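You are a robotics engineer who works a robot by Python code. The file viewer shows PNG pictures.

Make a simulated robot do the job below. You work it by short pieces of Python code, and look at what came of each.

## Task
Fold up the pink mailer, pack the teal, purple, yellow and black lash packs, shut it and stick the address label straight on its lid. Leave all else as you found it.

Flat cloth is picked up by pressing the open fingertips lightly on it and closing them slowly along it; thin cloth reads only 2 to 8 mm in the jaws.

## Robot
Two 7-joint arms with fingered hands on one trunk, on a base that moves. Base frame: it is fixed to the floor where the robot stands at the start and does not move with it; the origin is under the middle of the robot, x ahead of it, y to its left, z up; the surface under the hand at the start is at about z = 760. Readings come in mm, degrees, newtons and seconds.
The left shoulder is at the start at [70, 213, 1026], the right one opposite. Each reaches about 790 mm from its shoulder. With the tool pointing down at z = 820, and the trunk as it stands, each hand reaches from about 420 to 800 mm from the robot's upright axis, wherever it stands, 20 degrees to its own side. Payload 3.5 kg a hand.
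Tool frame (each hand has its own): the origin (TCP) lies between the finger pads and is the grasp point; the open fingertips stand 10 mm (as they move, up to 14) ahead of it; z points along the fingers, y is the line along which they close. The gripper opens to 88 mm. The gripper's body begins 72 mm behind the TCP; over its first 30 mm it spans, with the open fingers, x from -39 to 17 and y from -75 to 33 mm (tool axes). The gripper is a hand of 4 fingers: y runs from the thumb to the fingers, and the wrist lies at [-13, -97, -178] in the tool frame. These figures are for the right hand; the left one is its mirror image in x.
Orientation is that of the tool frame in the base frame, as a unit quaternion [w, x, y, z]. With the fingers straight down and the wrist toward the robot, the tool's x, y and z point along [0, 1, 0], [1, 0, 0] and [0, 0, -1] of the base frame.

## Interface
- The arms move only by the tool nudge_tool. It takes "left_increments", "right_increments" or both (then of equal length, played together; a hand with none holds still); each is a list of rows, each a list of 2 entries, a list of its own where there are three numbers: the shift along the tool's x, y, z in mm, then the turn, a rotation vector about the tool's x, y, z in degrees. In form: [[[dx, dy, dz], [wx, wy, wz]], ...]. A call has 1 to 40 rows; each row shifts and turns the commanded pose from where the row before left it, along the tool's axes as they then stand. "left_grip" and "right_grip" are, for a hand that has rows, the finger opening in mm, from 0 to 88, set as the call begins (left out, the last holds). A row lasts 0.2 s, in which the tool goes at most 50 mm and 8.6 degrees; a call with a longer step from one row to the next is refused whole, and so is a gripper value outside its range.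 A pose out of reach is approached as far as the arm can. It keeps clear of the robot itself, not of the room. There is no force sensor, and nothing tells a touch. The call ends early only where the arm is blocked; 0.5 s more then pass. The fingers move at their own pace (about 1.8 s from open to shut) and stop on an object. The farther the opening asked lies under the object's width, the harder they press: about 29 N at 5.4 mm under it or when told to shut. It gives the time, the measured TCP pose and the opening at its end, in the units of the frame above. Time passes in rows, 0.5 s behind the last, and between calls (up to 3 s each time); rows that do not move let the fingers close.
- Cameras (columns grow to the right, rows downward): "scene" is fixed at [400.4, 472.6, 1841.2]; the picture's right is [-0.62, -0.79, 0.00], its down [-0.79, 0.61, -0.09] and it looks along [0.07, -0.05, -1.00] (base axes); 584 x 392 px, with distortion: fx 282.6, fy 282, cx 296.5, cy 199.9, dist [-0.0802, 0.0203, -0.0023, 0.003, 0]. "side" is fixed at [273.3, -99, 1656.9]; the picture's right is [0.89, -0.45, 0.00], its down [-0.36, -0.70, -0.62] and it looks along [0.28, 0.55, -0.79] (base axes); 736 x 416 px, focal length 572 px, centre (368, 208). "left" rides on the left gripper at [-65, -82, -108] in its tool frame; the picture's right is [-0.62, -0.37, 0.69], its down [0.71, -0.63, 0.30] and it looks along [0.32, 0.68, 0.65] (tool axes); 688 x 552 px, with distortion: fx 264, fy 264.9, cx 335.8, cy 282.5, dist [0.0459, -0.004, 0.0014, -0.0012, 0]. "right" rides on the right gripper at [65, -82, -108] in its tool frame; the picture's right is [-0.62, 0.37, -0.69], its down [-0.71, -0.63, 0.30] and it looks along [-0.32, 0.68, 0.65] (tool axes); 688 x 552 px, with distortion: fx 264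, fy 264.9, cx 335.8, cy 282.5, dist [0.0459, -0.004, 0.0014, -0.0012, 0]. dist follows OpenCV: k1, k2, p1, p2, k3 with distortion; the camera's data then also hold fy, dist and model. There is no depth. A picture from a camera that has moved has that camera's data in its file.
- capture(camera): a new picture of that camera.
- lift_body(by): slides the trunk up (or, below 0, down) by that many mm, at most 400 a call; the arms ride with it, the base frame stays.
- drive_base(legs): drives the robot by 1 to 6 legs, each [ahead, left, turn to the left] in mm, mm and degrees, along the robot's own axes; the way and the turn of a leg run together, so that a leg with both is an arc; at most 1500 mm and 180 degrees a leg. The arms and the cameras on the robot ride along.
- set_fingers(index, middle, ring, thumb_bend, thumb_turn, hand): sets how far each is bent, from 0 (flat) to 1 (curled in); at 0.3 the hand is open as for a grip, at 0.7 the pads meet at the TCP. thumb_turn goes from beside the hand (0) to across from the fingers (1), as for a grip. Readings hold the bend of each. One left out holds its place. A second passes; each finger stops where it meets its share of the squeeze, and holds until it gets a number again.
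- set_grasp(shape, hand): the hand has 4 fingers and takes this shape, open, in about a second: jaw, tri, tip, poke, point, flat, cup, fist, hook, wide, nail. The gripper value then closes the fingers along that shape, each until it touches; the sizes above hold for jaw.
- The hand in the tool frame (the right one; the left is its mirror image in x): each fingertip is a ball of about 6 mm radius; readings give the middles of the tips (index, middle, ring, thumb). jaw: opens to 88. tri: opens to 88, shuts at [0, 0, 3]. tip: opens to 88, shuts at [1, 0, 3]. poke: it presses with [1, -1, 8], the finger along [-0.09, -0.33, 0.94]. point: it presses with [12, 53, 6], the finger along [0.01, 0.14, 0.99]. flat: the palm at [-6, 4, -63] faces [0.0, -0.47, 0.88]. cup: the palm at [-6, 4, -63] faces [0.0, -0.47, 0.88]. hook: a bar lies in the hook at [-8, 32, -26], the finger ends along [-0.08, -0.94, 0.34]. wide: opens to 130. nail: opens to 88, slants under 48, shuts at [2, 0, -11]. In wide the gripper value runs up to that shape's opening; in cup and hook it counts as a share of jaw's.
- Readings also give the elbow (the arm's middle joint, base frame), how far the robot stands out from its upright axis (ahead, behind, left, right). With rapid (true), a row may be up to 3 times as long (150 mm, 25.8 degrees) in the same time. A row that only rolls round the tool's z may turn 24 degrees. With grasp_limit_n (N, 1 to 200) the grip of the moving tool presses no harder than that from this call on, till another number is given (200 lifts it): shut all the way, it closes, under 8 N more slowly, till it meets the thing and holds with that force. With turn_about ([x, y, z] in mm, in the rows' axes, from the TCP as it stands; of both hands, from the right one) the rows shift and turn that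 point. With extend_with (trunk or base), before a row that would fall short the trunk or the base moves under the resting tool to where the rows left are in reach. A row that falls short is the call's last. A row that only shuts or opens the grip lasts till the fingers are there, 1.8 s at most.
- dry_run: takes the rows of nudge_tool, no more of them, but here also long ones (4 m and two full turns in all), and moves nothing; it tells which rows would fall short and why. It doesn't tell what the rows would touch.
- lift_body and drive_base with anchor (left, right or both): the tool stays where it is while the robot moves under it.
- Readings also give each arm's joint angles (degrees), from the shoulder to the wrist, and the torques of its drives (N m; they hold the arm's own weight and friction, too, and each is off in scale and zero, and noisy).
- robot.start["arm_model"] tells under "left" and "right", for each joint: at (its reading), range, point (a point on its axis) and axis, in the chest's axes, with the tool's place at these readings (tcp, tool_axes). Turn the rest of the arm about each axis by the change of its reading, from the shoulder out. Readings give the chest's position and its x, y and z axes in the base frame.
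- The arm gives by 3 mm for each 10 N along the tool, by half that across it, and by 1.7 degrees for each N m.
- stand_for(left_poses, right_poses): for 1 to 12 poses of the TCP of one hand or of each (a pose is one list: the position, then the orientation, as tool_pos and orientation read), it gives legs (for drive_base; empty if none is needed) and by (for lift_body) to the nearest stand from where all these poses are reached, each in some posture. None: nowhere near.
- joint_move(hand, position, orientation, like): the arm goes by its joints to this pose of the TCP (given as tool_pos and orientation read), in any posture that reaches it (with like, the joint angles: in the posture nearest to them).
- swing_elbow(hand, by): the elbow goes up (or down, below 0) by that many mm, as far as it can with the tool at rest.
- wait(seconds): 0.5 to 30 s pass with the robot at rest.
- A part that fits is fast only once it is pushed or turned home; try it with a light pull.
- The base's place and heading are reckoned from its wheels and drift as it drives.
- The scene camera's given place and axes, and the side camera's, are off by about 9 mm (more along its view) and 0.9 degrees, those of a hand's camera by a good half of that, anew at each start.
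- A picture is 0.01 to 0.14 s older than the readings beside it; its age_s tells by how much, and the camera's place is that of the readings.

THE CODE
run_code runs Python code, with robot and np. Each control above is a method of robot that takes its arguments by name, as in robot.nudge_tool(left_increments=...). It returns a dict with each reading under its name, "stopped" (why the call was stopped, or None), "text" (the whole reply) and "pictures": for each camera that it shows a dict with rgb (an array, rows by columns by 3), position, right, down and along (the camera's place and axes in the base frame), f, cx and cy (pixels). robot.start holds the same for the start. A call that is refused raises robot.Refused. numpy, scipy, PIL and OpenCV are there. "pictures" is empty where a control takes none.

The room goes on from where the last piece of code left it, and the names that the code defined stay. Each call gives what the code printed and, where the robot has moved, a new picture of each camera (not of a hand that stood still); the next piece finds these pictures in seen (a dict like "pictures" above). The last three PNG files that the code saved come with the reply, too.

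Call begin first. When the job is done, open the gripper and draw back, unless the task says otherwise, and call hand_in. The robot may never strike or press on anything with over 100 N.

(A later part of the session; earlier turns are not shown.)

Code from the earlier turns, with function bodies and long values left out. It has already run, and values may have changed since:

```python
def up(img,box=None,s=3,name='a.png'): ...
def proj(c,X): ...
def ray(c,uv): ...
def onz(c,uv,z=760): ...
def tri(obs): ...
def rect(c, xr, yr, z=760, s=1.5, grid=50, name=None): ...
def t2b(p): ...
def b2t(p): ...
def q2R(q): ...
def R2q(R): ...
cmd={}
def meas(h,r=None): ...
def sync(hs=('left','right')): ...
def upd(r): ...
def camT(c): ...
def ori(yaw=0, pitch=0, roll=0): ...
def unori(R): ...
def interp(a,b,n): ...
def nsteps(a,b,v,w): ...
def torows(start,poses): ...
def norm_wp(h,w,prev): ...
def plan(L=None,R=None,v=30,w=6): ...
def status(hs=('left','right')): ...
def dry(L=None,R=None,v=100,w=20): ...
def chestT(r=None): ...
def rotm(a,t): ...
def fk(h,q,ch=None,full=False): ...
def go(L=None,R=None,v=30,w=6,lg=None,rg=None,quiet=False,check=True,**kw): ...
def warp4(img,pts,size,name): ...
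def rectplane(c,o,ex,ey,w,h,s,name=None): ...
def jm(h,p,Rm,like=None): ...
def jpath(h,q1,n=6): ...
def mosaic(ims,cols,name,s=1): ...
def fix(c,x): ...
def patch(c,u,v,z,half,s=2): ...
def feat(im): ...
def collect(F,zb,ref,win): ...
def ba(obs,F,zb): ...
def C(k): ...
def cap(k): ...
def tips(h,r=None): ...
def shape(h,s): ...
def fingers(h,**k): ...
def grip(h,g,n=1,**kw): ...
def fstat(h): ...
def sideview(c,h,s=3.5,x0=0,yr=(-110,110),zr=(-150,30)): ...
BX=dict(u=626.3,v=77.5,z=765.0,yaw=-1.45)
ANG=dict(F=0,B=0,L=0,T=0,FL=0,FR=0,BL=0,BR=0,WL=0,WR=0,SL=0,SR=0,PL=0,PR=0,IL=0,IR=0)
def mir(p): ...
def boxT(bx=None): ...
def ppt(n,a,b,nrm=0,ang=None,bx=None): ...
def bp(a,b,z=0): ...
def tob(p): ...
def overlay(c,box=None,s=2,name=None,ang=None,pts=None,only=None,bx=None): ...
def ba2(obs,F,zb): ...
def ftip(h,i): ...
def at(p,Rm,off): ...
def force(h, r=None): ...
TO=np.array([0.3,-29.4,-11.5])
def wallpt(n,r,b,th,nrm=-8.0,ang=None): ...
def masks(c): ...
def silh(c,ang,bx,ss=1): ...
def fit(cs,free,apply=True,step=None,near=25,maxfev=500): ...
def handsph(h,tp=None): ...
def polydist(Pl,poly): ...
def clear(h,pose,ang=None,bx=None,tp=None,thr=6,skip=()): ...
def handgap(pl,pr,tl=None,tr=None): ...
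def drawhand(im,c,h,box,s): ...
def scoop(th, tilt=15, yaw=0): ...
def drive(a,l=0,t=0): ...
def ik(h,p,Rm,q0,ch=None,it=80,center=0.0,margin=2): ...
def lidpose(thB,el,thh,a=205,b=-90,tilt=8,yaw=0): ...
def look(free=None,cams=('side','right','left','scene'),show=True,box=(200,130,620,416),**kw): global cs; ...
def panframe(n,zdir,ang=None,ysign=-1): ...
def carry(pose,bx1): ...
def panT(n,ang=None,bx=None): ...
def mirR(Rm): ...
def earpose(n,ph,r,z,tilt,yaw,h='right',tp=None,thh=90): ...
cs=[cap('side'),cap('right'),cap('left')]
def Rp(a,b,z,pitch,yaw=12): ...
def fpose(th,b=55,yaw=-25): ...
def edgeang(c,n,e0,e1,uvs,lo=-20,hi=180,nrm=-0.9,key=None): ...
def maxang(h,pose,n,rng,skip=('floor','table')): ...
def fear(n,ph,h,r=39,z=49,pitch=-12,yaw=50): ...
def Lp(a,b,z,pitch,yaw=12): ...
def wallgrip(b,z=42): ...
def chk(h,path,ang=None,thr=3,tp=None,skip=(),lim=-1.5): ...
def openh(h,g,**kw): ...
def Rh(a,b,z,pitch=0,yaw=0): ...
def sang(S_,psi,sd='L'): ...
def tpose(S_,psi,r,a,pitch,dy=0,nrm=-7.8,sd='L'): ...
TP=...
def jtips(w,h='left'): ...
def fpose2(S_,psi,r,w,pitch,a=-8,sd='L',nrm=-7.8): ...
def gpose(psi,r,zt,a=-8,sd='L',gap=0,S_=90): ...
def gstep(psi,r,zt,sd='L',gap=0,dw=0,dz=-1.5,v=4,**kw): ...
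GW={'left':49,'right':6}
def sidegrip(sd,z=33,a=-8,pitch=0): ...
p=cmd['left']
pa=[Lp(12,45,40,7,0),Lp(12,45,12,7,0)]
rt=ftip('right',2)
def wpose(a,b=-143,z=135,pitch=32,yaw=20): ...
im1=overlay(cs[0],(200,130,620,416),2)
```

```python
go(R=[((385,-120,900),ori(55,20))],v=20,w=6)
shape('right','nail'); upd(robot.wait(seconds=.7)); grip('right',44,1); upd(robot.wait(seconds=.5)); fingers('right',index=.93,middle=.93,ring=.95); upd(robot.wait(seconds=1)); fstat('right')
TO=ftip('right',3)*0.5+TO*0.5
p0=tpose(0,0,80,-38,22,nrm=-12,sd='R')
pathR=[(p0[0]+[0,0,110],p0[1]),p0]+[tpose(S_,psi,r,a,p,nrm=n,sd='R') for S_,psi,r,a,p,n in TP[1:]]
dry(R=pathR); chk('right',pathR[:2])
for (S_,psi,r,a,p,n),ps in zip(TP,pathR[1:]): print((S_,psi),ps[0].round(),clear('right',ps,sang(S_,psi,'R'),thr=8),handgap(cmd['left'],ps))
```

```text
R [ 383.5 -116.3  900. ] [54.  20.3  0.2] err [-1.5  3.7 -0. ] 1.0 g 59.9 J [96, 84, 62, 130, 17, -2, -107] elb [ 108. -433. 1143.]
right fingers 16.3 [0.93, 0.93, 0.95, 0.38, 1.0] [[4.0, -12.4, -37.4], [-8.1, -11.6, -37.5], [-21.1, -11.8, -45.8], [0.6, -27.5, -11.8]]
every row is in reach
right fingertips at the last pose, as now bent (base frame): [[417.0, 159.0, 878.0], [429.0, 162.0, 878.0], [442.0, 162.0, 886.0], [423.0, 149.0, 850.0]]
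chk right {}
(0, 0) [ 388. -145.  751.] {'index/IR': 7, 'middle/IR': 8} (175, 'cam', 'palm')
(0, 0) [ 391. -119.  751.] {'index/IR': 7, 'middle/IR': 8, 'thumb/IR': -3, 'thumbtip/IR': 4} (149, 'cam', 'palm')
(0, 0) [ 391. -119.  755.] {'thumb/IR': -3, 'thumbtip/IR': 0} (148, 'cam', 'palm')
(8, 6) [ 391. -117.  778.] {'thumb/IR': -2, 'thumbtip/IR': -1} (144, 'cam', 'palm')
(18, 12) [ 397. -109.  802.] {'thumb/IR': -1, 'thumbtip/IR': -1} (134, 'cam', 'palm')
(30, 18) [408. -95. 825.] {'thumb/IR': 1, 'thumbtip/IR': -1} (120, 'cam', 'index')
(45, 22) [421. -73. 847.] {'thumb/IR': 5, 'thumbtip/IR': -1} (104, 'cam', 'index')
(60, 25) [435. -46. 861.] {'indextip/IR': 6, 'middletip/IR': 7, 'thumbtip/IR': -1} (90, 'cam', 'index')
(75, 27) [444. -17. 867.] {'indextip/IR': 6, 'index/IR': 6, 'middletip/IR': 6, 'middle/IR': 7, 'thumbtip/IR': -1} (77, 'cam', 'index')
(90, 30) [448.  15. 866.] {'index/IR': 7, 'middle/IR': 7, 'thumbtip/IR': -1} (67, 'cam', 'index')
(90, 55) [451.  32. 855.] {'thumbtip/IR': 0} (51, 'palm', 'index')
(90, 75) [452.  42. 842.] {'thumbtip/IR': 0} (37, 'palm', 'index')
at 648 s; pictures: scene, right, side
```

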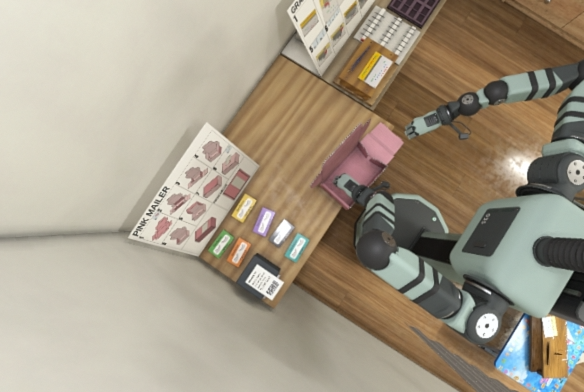

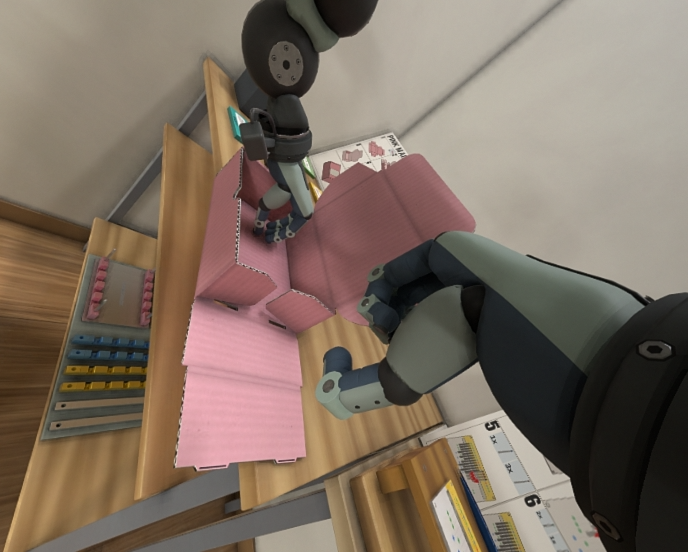

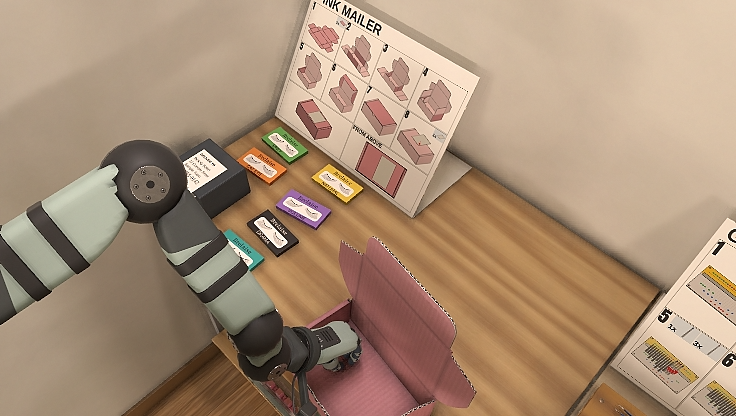

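```python
go(R=pathR[:1],v=20,w=6,quiet=True)
go(R=pathR[1:2],v=15,w=5)
c0=cap('right')
go(R=[tpose(0,0,53,-38,22,nrm=-14,sd='R')],v=6,w=3)
c1=cap('right')
go(R=pathR[4:6],v=6,w=3)
ANG.update(sang(18,12,'R'))
look()
mosaic([overlay(c0,(200,150,500,450),2,ang=sang(0,0,'R')),overlay(c1,(200,150,500,450),2,ang=sang(0,0,'R')),overlay(cs[1],(200,150,500,450),2)],3,'b.png')
```

```text
R [ 386.1 -144.6  752.5] [81.5 22.3 -0.2] err [-1.4  0.8  1.6] 0.8 g 16.3 J [76, 63, 56, 92, 3, -38, -132] elb [ 197. -391. 1099.]
R [ 390.1 -118.   749.9] [81.3 22.3 -0.1] err [-1.1  0.7  1. ] 0.9 g 16.4 J [73, 60, 60, 93, 4, -34, -131] elb [ 205. -386. 1091.]
R [ 394.4 -109.2  803.1] [81.3 20.7 -0. ] err [-2.2  0.2  1.1] 1.1 g 16.5 J [83, 64, 60, 102, 12, -30, -128] elb [ 196. -397. 1119.]
at 656 s; pictures: scene, right, side, a.png, b.png
```

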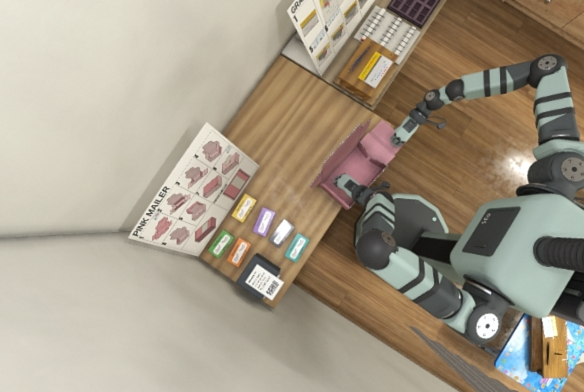

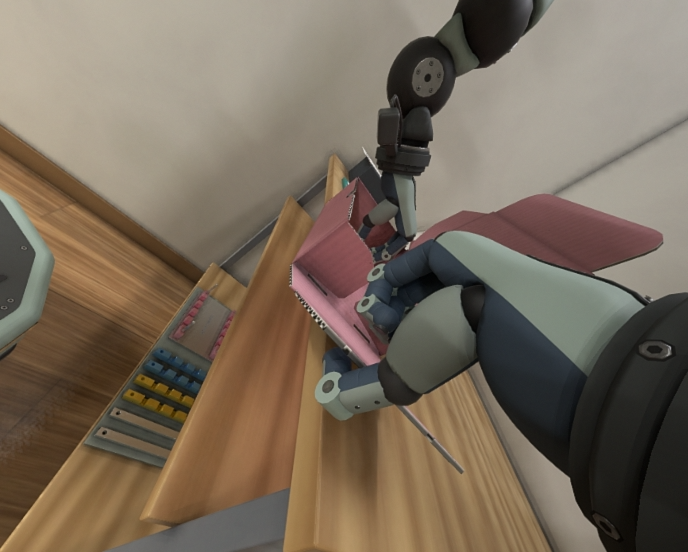

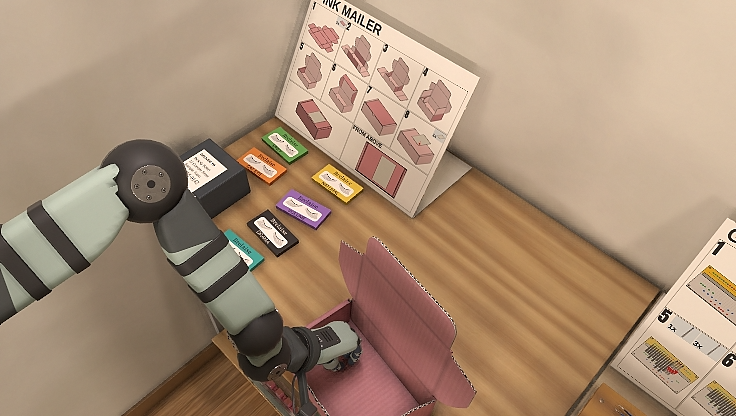

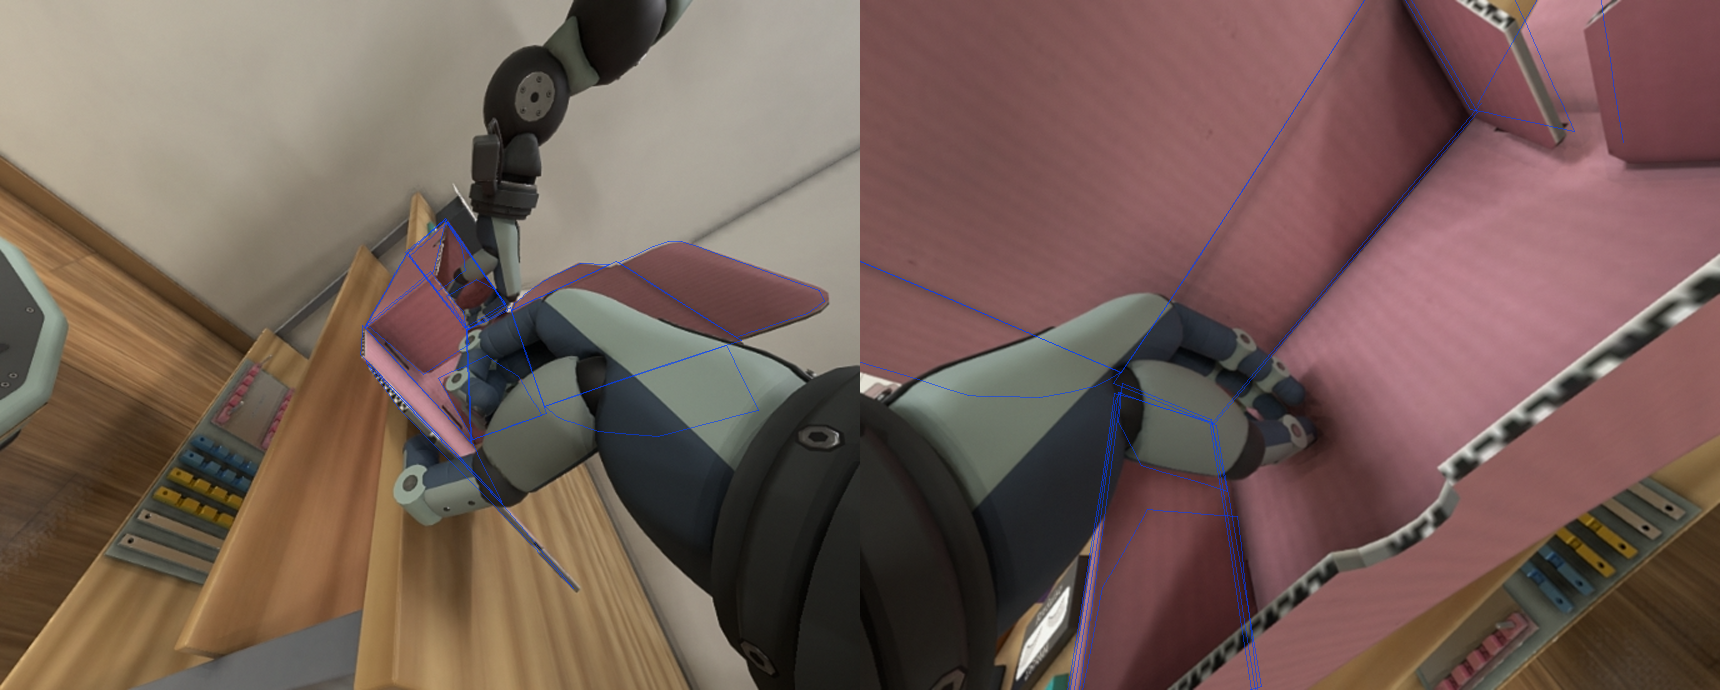

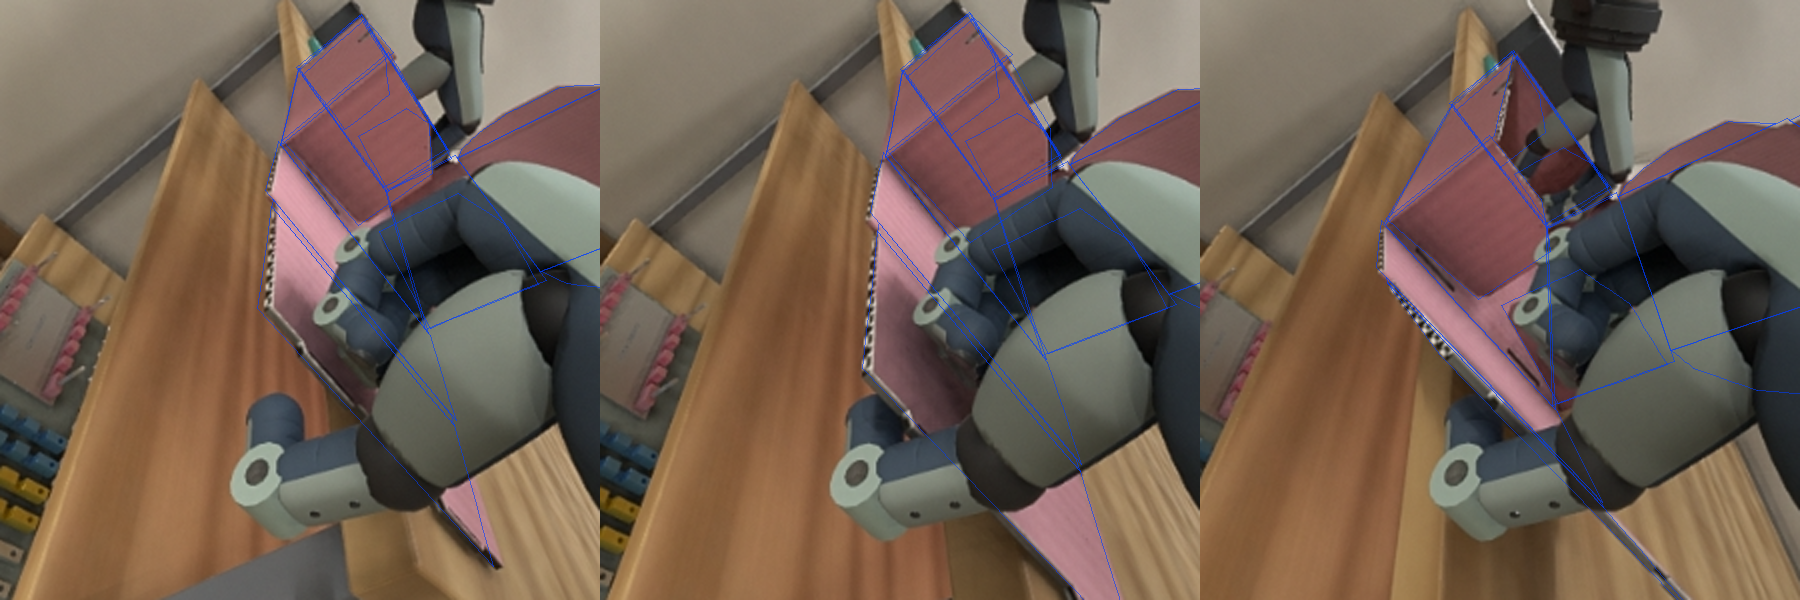

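```python
ANG.update(F=90,B=85.5,L=-4)
go(R=pathR[6:10],v=8,w=3)
c1=cap('right')
go(R=[tpose(90,30,45,2,8,sd='R'),tpose(90,55,45,2,8,sd='R')],v=6,w=3)
ANG.update(sang(90,55,'R'))
look()
overlay(c1,None,1.25,'c.png',ang=sang(75,27,'R'))
```

```text
R [443.2 -16.5 869. ] [81.1  8.5  0.1] err [-0.5  0.6  1.8] 1.1 g 16.4 J [98, 46, 63, 104, 26, -18, -107] elb [ 273. -336. 1163.]
R [453.4  31.6 856.7] [81.1  8.5  0.1] err [ 0.9 -0.3  2.1] 1.1 g 16.8 J [96, 38, 64, 100, 23, -14, -103] elb [ 297. -300. 1156.]
at 663 s; pictures: scene, right, side, a.png, b.png, c.png
```

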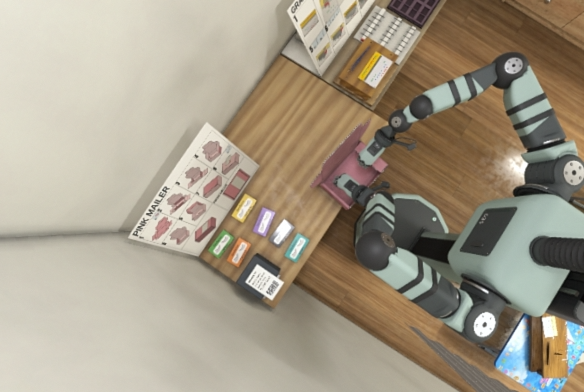

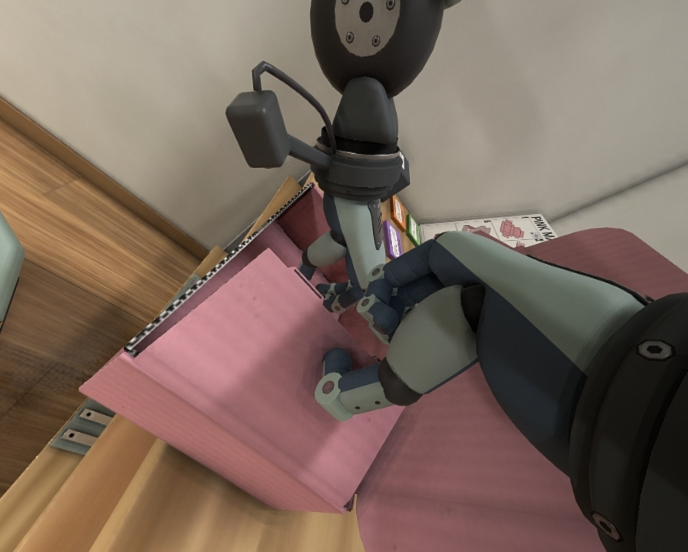

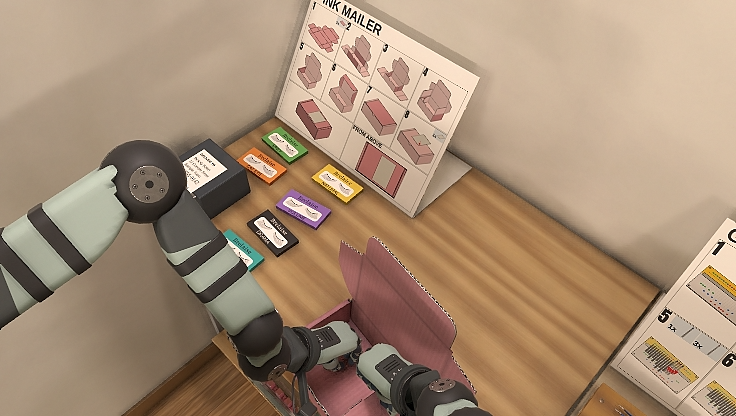

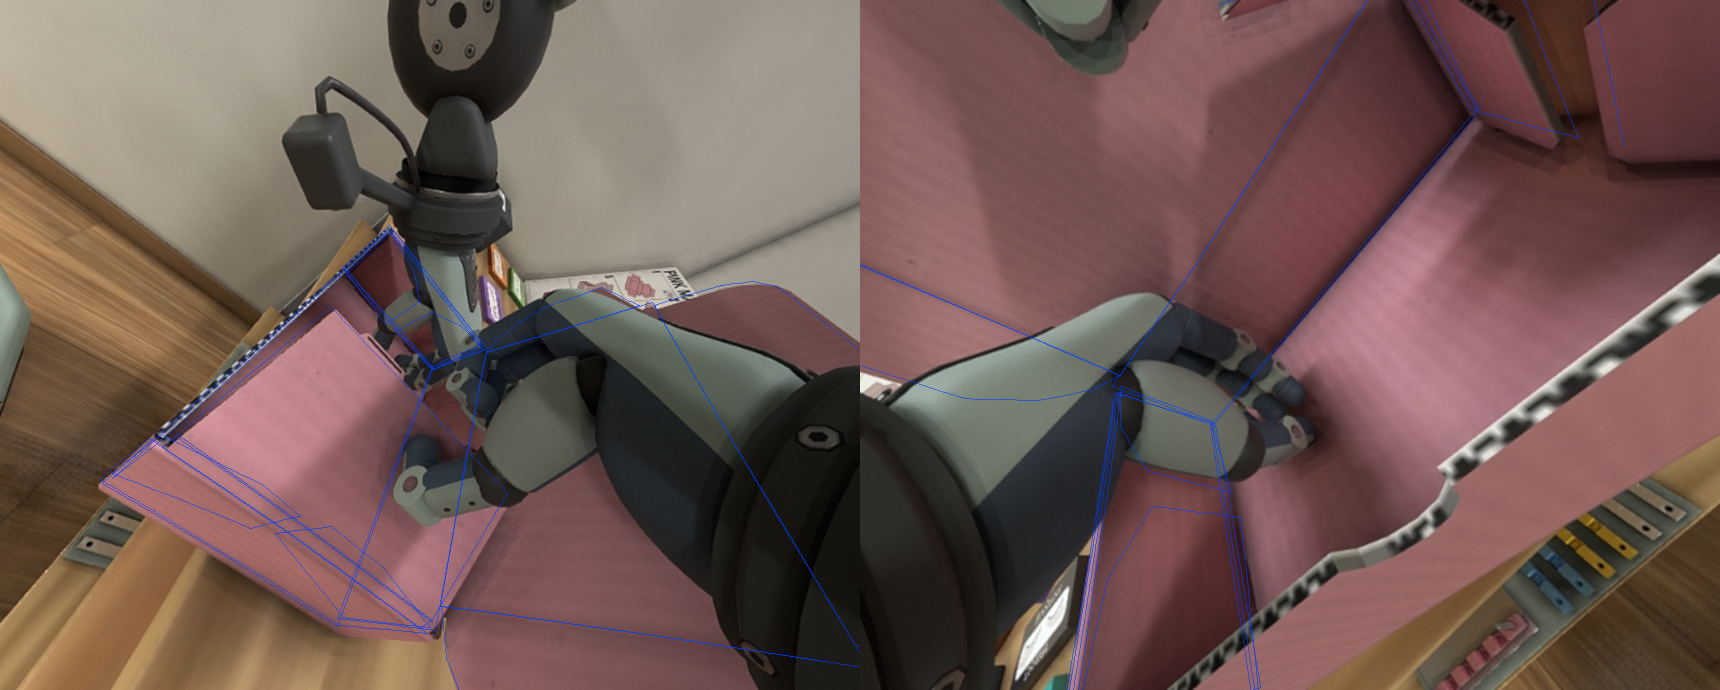

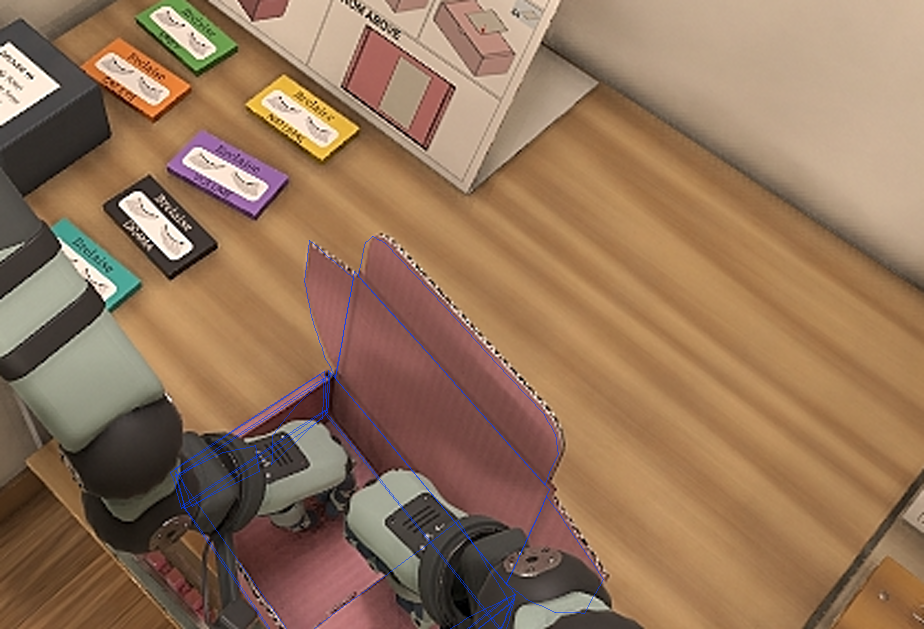

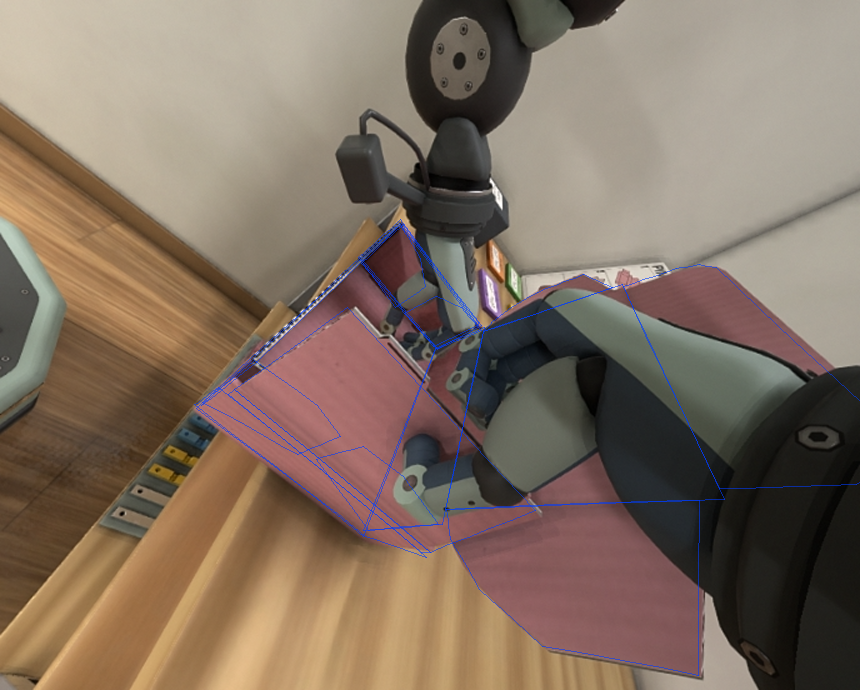

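```python
go(R=[tpose(90,78,45,2,10,sd='R')],v=6,w=3)
rel=[tpose(S_,psi,45,2,8,sd='R') for S_,psi in [(86,65),(78,52),(68,40),(58,30),(48,22),(38,16)]]
go(R=rel,v=8,w=3,quiet=True)
p=cmd['right']; go(R=[(p[0]+[-10,-30,100],p[1])],v=15)
fingers('right',index=.3,middle=.3,ring=.3); upd(robot.wait(seconds=1)); shape('right','jaw'); upd(robot.wait(seconds=1)); openh('right',49); fstat('right'); GW['right']=49
ANG.update(sang(50,30,'R'))
look(['SR','PR','IR','u','v','yaw'])
```

```text
R [454.   43.8 842. ] [81.4 10.5 -0. ] err [0.  1.1 2.5] 0.8 g 16.5 J [93, 36, 64, 98, 20, -14, -105] elb [ 302. -293. 1142.]
R [ 424.1 -117.   931.5] [81.4  8.5  0.2] err [-1.6  2.1  1.2] 0.9 g 16.5 J [113, 63, 60, 109, 37, -31, -114] elb [ 199. -393. 1190.]
right jaw 50.9 [0.48, 0.47, 0.48, 0.46, 0.99] [[4.8, 30.5, 2.3], [-8.5, 31.1, 4.2], [-24.3, 31.1, 1.1], [-0.1, -31.3, 3.0]]
fit {'SR': 45.3, 'PR': 10.7, 'IR': 24.4, 'u': 454.7, 'v': 74.5, 'yaw': -8.3}
at 677 s; pictures: scene, right, side, a.png, b.png
```

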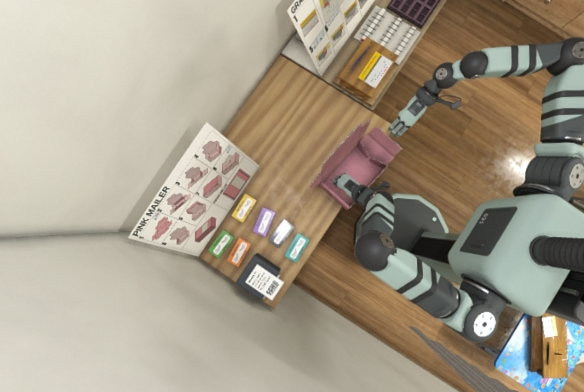

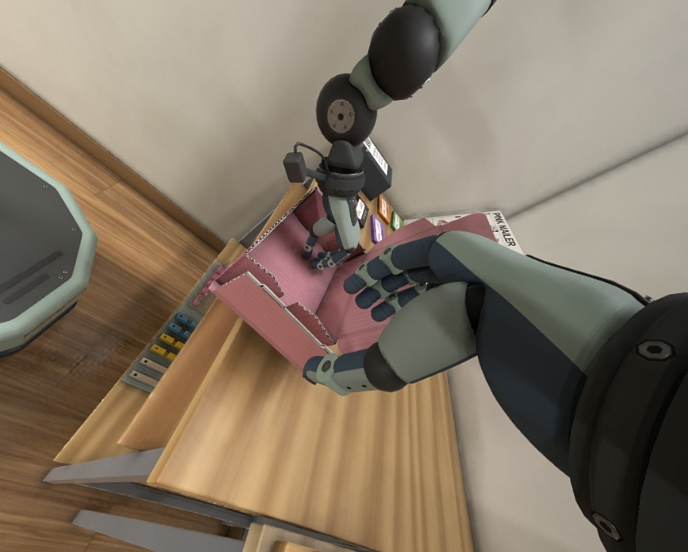

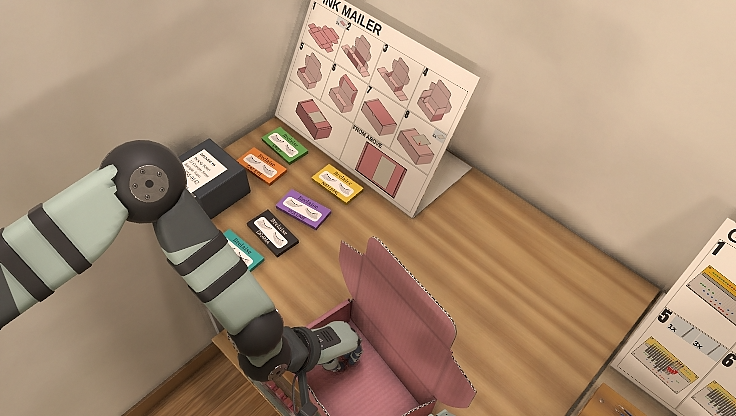

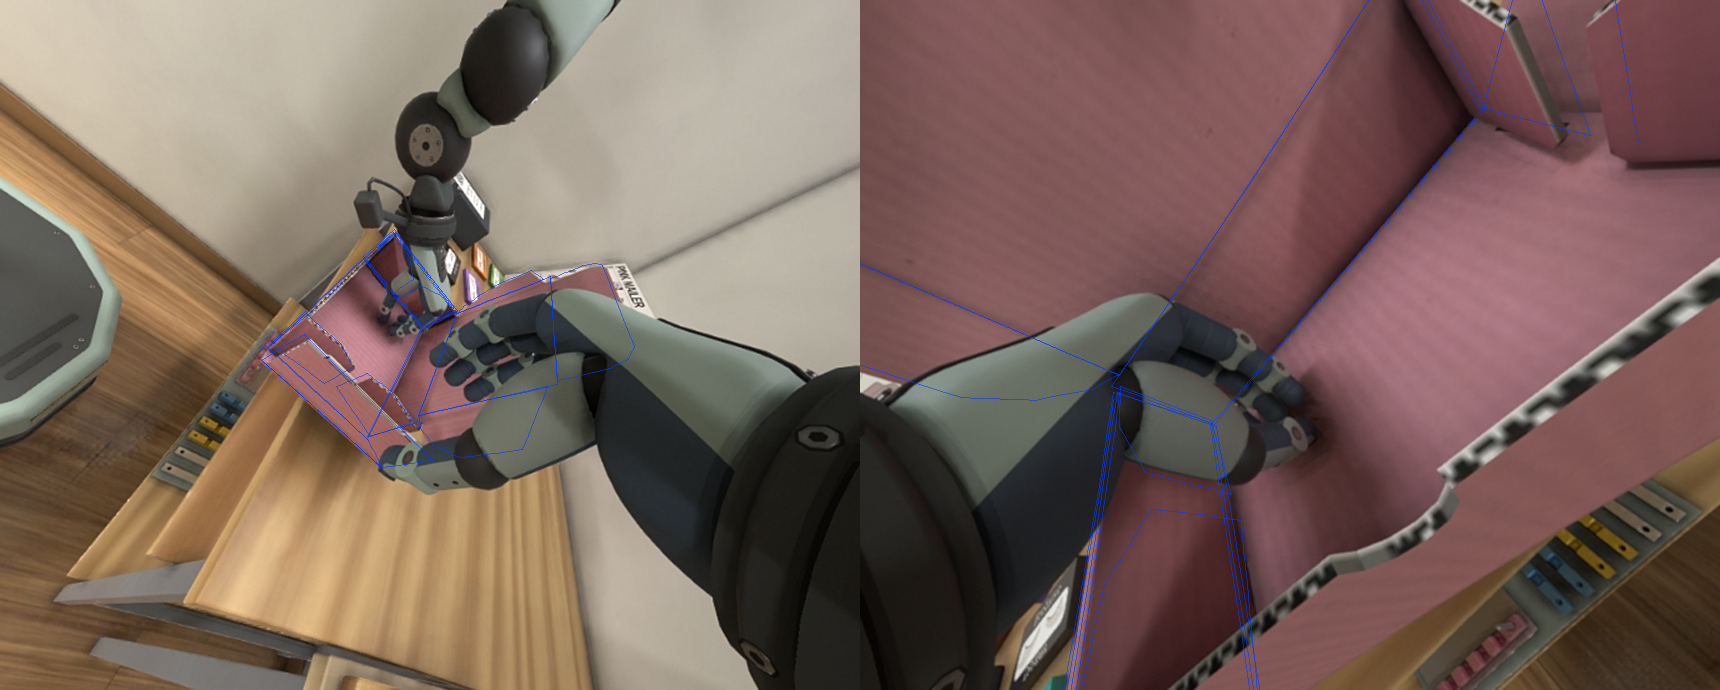

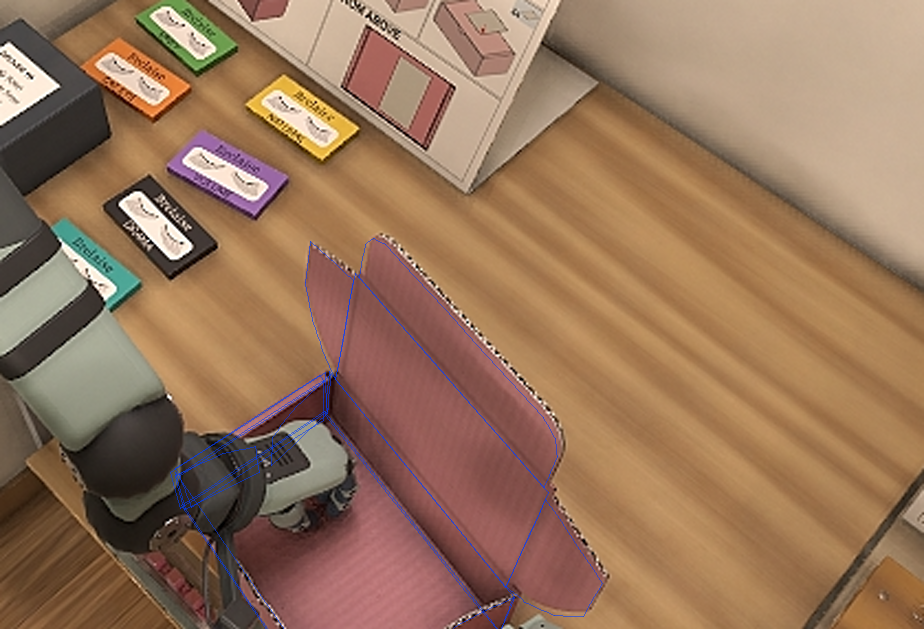

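```python
BX.update(u=456,v=75,yaw=-7.9)
p0=fpose2(47,30,44,49,33,nrm=-25,sd='R')
pa=[(p0[0]+[0,-5,45],p0[1]),p0]
chk('right',pa)
pb=[fpose2(S_,psi,r,49,pt,nrm=n,sd='R') for S_,psi,r,n,pt in [(47,30,44,-9,33),(60,33,44,-7.8,32),(75,38,43,-7.8,30),(89,45,42,-7.8,28),(90,65,42,-7.8,28)]]
dry(R=pa+pb)
go(R=pa,v=15,w=5,quiet=True)
go(R=pb,v=7,w=3)
gstep(90,42,46,gap=1,sd='R')
gstep(110,42,43,gap=0.5,sd='R')
look()
```

```text
chk right {}
every row is in reach
right fingertips at the last pose, as now bent (base frame): [[410.0, 140.0, 856.0], [424.0, 142.0, 856.0], [439.0, 143.0, 858.0], [424.0, 86.0, 826.0]]
R [435.  -21.  846.4] [81.2 28.2 -0.1] err [0.5 0.6 3.7] 1.0 g 50.5 J [86, 54, 60, 102, 2, -27, -115] elb [ 246. -365. 1114.]
R [436.5 -14.  824.5] [81.2 28.2 -0.1] err [0.9 0.1 1.1] 1.2 g 51.6 J [82, 52, 62, 99, 1, -27, -116] elb [ 252. -359. 1100.]
  psi 90 cmd w 49 tips [[2.3, -61.4, 72.7], [-7.4, -117.0, 44.1]]
R [435.1 -13.4 819.8] [81.5 16.9 -0.3] err [-0.6 -0.5  5.5] 1.1 g 39.7 J [89, 48, 59, 101, 11, -19, -114] elb [ 266. -343. 1125.]
  psi 110 cmd w 44.7 tips [[1.0, -66.2, 61.2], [-8.6, -117.1, 44.7]]
at 687 s; pictures: scene, right, side, a.png, b.png
```

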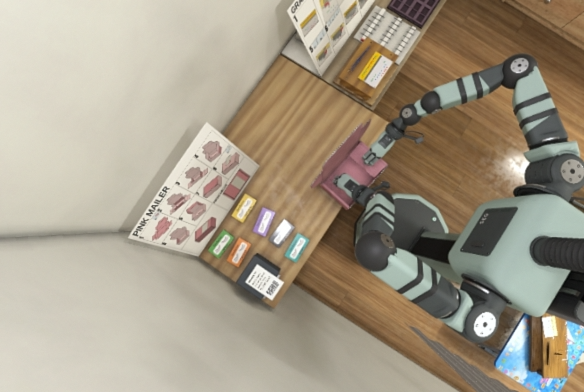

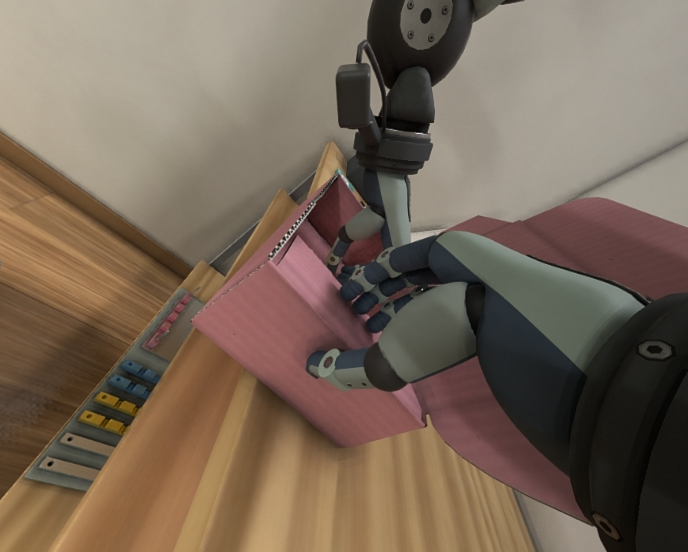

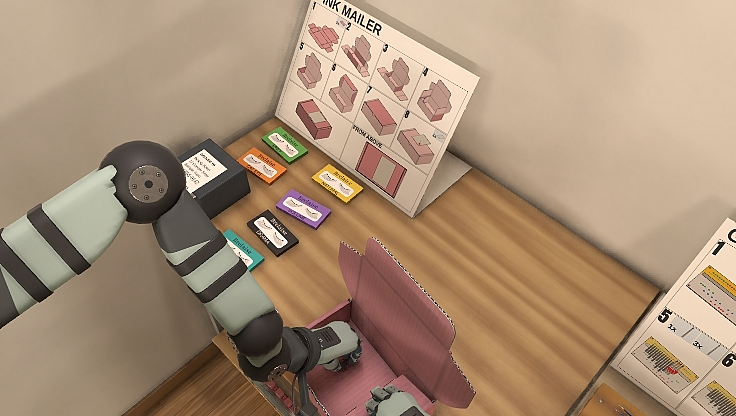

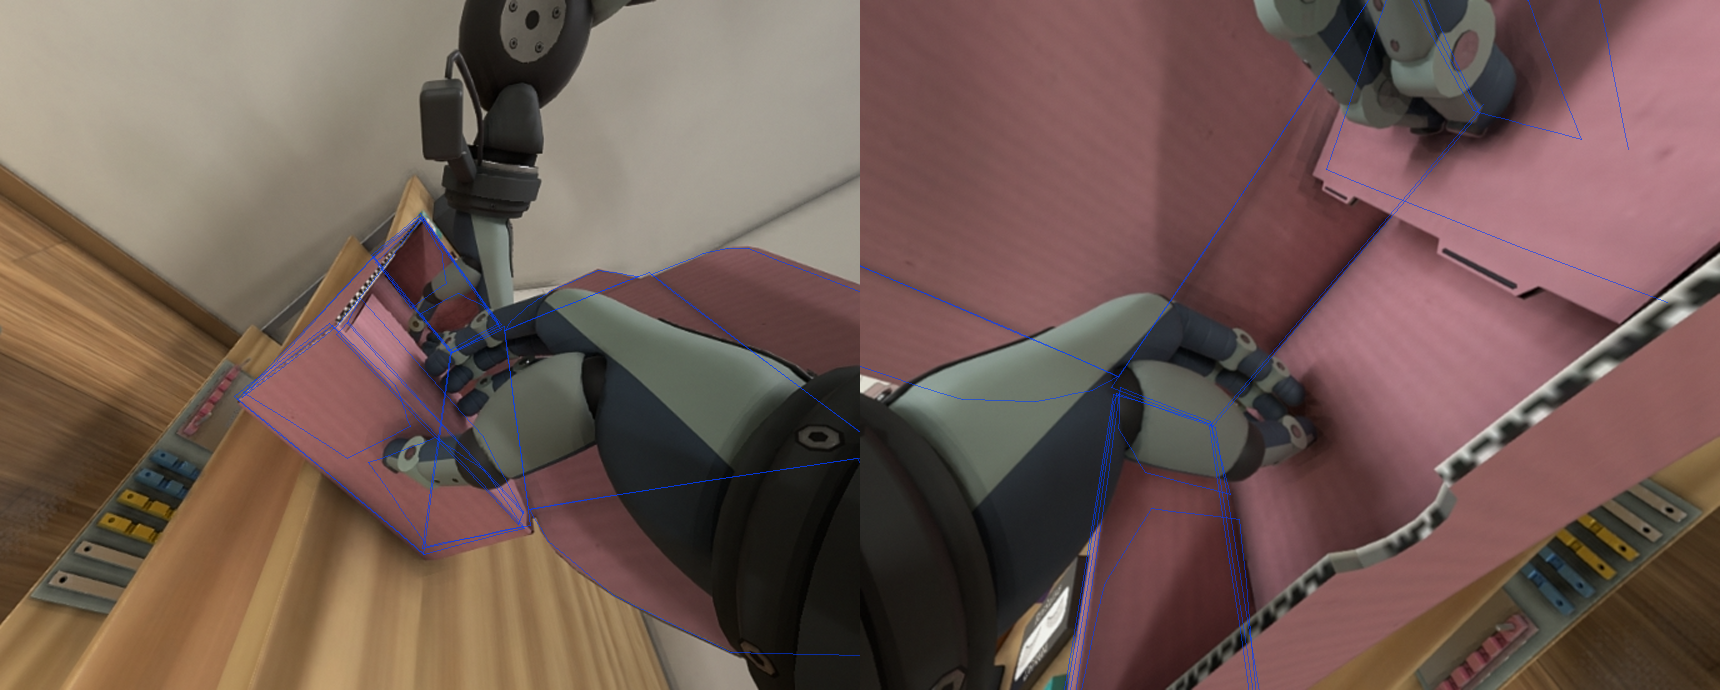

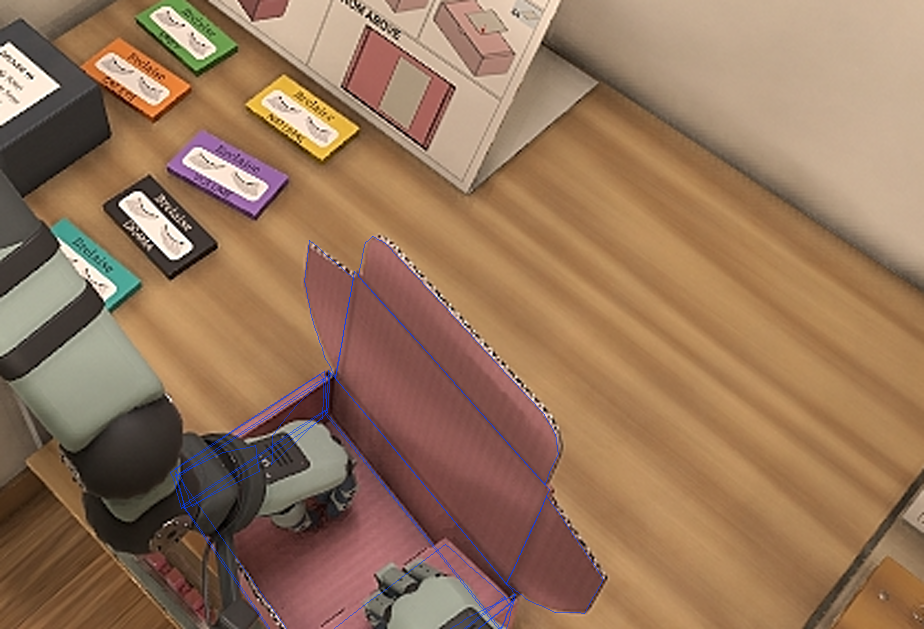

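```python
gstep(125,42,40,sd='R',dz=-1); gstep(138,42,36,sd='R',dz=-1)
c1=cap('left')
gstep(150,42,32,sd='R',dz=-1)
gstep(158,42,30,sd='R',dz=0)
look()
overlay(c1,None,1.25,'b.png',ang=sang(90,138,'R'))
```

```text
R [435.1 -13.5 811.5] [81.4  9.1 -0.3] err [-0.5  0.3  3.8] 1.0 g 41.0 J [92, 44, 58, 102, 17, -15, -111] elb [ 280. -328. 1138.]
  psi 125 cmd w 39.4 tips [[1.6, -64.3, 49.6], [-8.7, -116.5, 42.5]]
R [435.7 -16.6 804.5] [81.5  3.8  0.2] err [ 0.4 -0.7  3.2] 0.8 g 36.0 J [95, 41, 57, 101, 22, -13, -109] elb [ 293. -315. 1144.]
  psi 138 cmd w 34.1 tips [[1.8, -70.4, 39.8], [-7.8, -116.7, 38.0]]
R [436.1 -20.3 799.9] [81.4 -0.1 -0.1] err [ 1.1 -1.6  4. ] 0.8 g 28.7 J [96, 38, 56, 101, 25, -11, -107] elb [ 292. -306. 1150.]
  psi 150 cmd w 28.0 tips [[2.0, -79.4, 34.7], [-6.8, -116.4, 34.2]]
R [435.4 -24.2 797.1] [81.4 -3.2 -0.2] err [ 0.8 -3.3  3.2] 0.8 g 20.4 J [97, 37, 56, 101, 27, -10, -106] elb [ 300. -298. 1153.]
  psi 158 cmd w 23.3 tips [[2.9, -87.3, 31.0], [-6.4, -116.3, 33.8]]
at 692 s; pictures: scene, right, side, a.png, b.png
```

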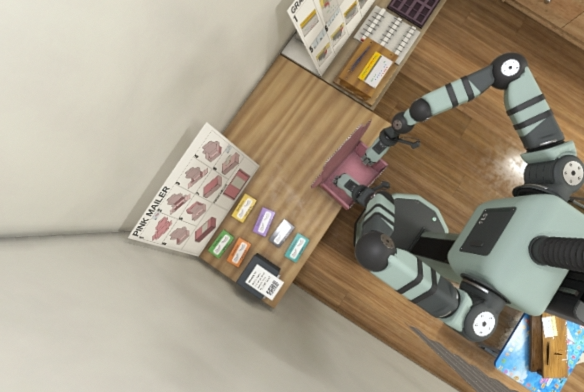

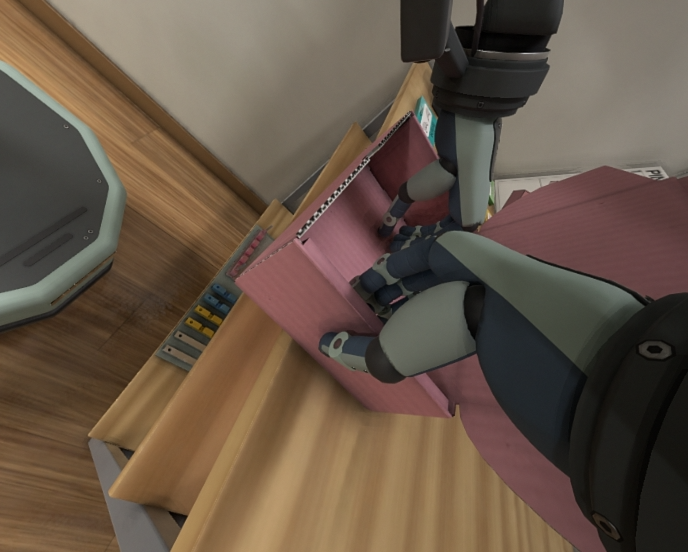

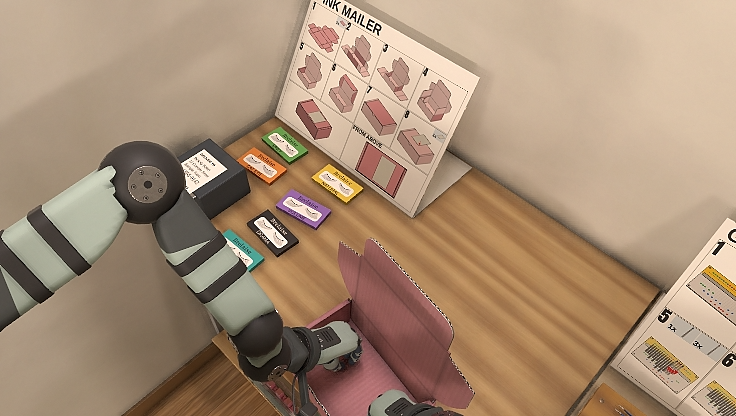

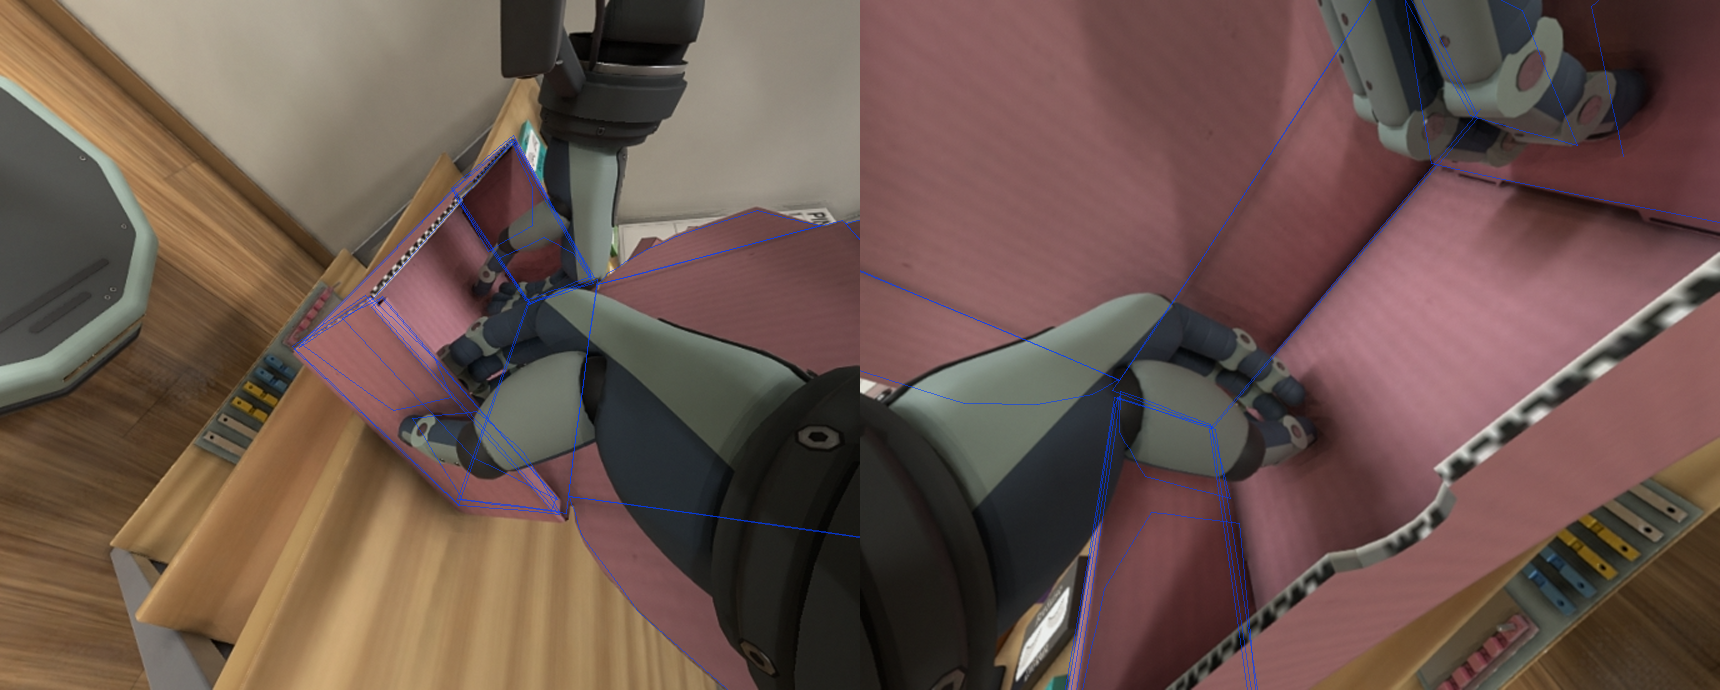

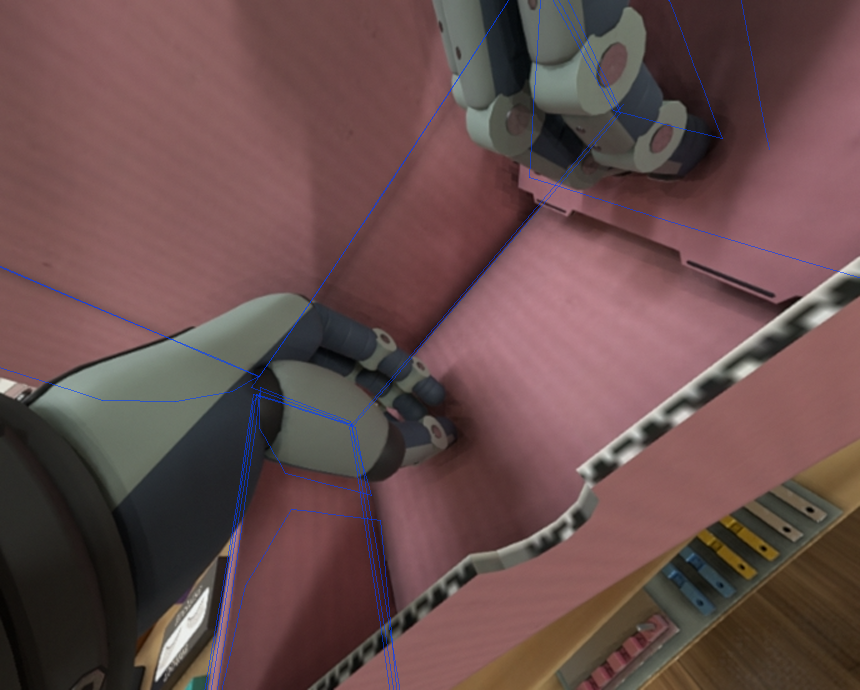

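```python
def rstep(dv,dz,g=None,v=1.5):
    p=cmd['right']; go(R=[(p[0]+boxT()[0]@[0,dv,dz],p[1])],v=v,rg=g); print([tob(t).round(1).tolist() for t in tips('right')], force('right')[:3])
rstep(-5,3,15,v=3); c1=cap('left')
rstep(-2.5,2.5,9.5,v=2); c2=cap('left')
rstep(-1,0,5,v=1); c3=cap('left')
rstep(0,-5)
ANG.update(sang(90,180,'R'))
look()
mosaic([overlay(c,(380,20,688,260),2.5,only=[]) for c in (c1,c2,c3,cs[2])],2,'b.png')
```

```text
R [433.3 -30.  796.2] [81.4 -3.3 -0.1] err [-0.6 -4.  -0.7] 0.7 g 14.4 J [97, 38, 55, 101, 27, -11, -106] elb [ 300. -306. 1155.]
[[-13.2, -99.4, 31.3], [1.2, -98.1, 32.7], [14.8, -97.6, 33.2], [-7.7, -114.9, 33.5]] [12.77 -2.6   9.62]
R [433.1 -30.  797.2] [81.6 -3.2 -0.2] err [-0.5 -1.6 -2.2] 0.6 g 11.8 J [98, 38, 55, 102, 27, -11, -107] elb [ 298. -305. 1153.]
[[-13.4, -99.5, 32.3], [1.6, -98.7, 32.8], [14.7, -98.6, 33.2], [-8.2, -115.6, 33.6]] [13.31 -1.42  8.75]
R [432.7 -28.9 798.1] [81.5 -3.1 -0.1] err [-0.7  0.5 -1.3] 0.7 g 8.1 J [98, 38, 55, 102, 27, -11, -106] elb [ 298. -305. 1153.]
[[-11.7, -98.4, 33.2], [0.3, -97.8, 32.5], [14.2, -97.6, 34.1], [-8.8, -114.6, 34.5]] [13.7  -0.55  8.17]
R [432.8 -29.2 797.5] [81.5 -2.9 -0.3] err [-0.6  0.2  3.1] 0.9 g 8.9 J [98, 38, 55, 102, 27, -11, -107] elb [ 300. -304. 1152.]
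[[-14.2, -99.4, 31.9], [0.5, -98.0, 31.9], [15.1, -98.5, 34.4], [-8.7, -115.6, 32.6]] [10.82 -1.45  5.93]
at 696 s; pictures: scene, right, side, a.png, b.png
```

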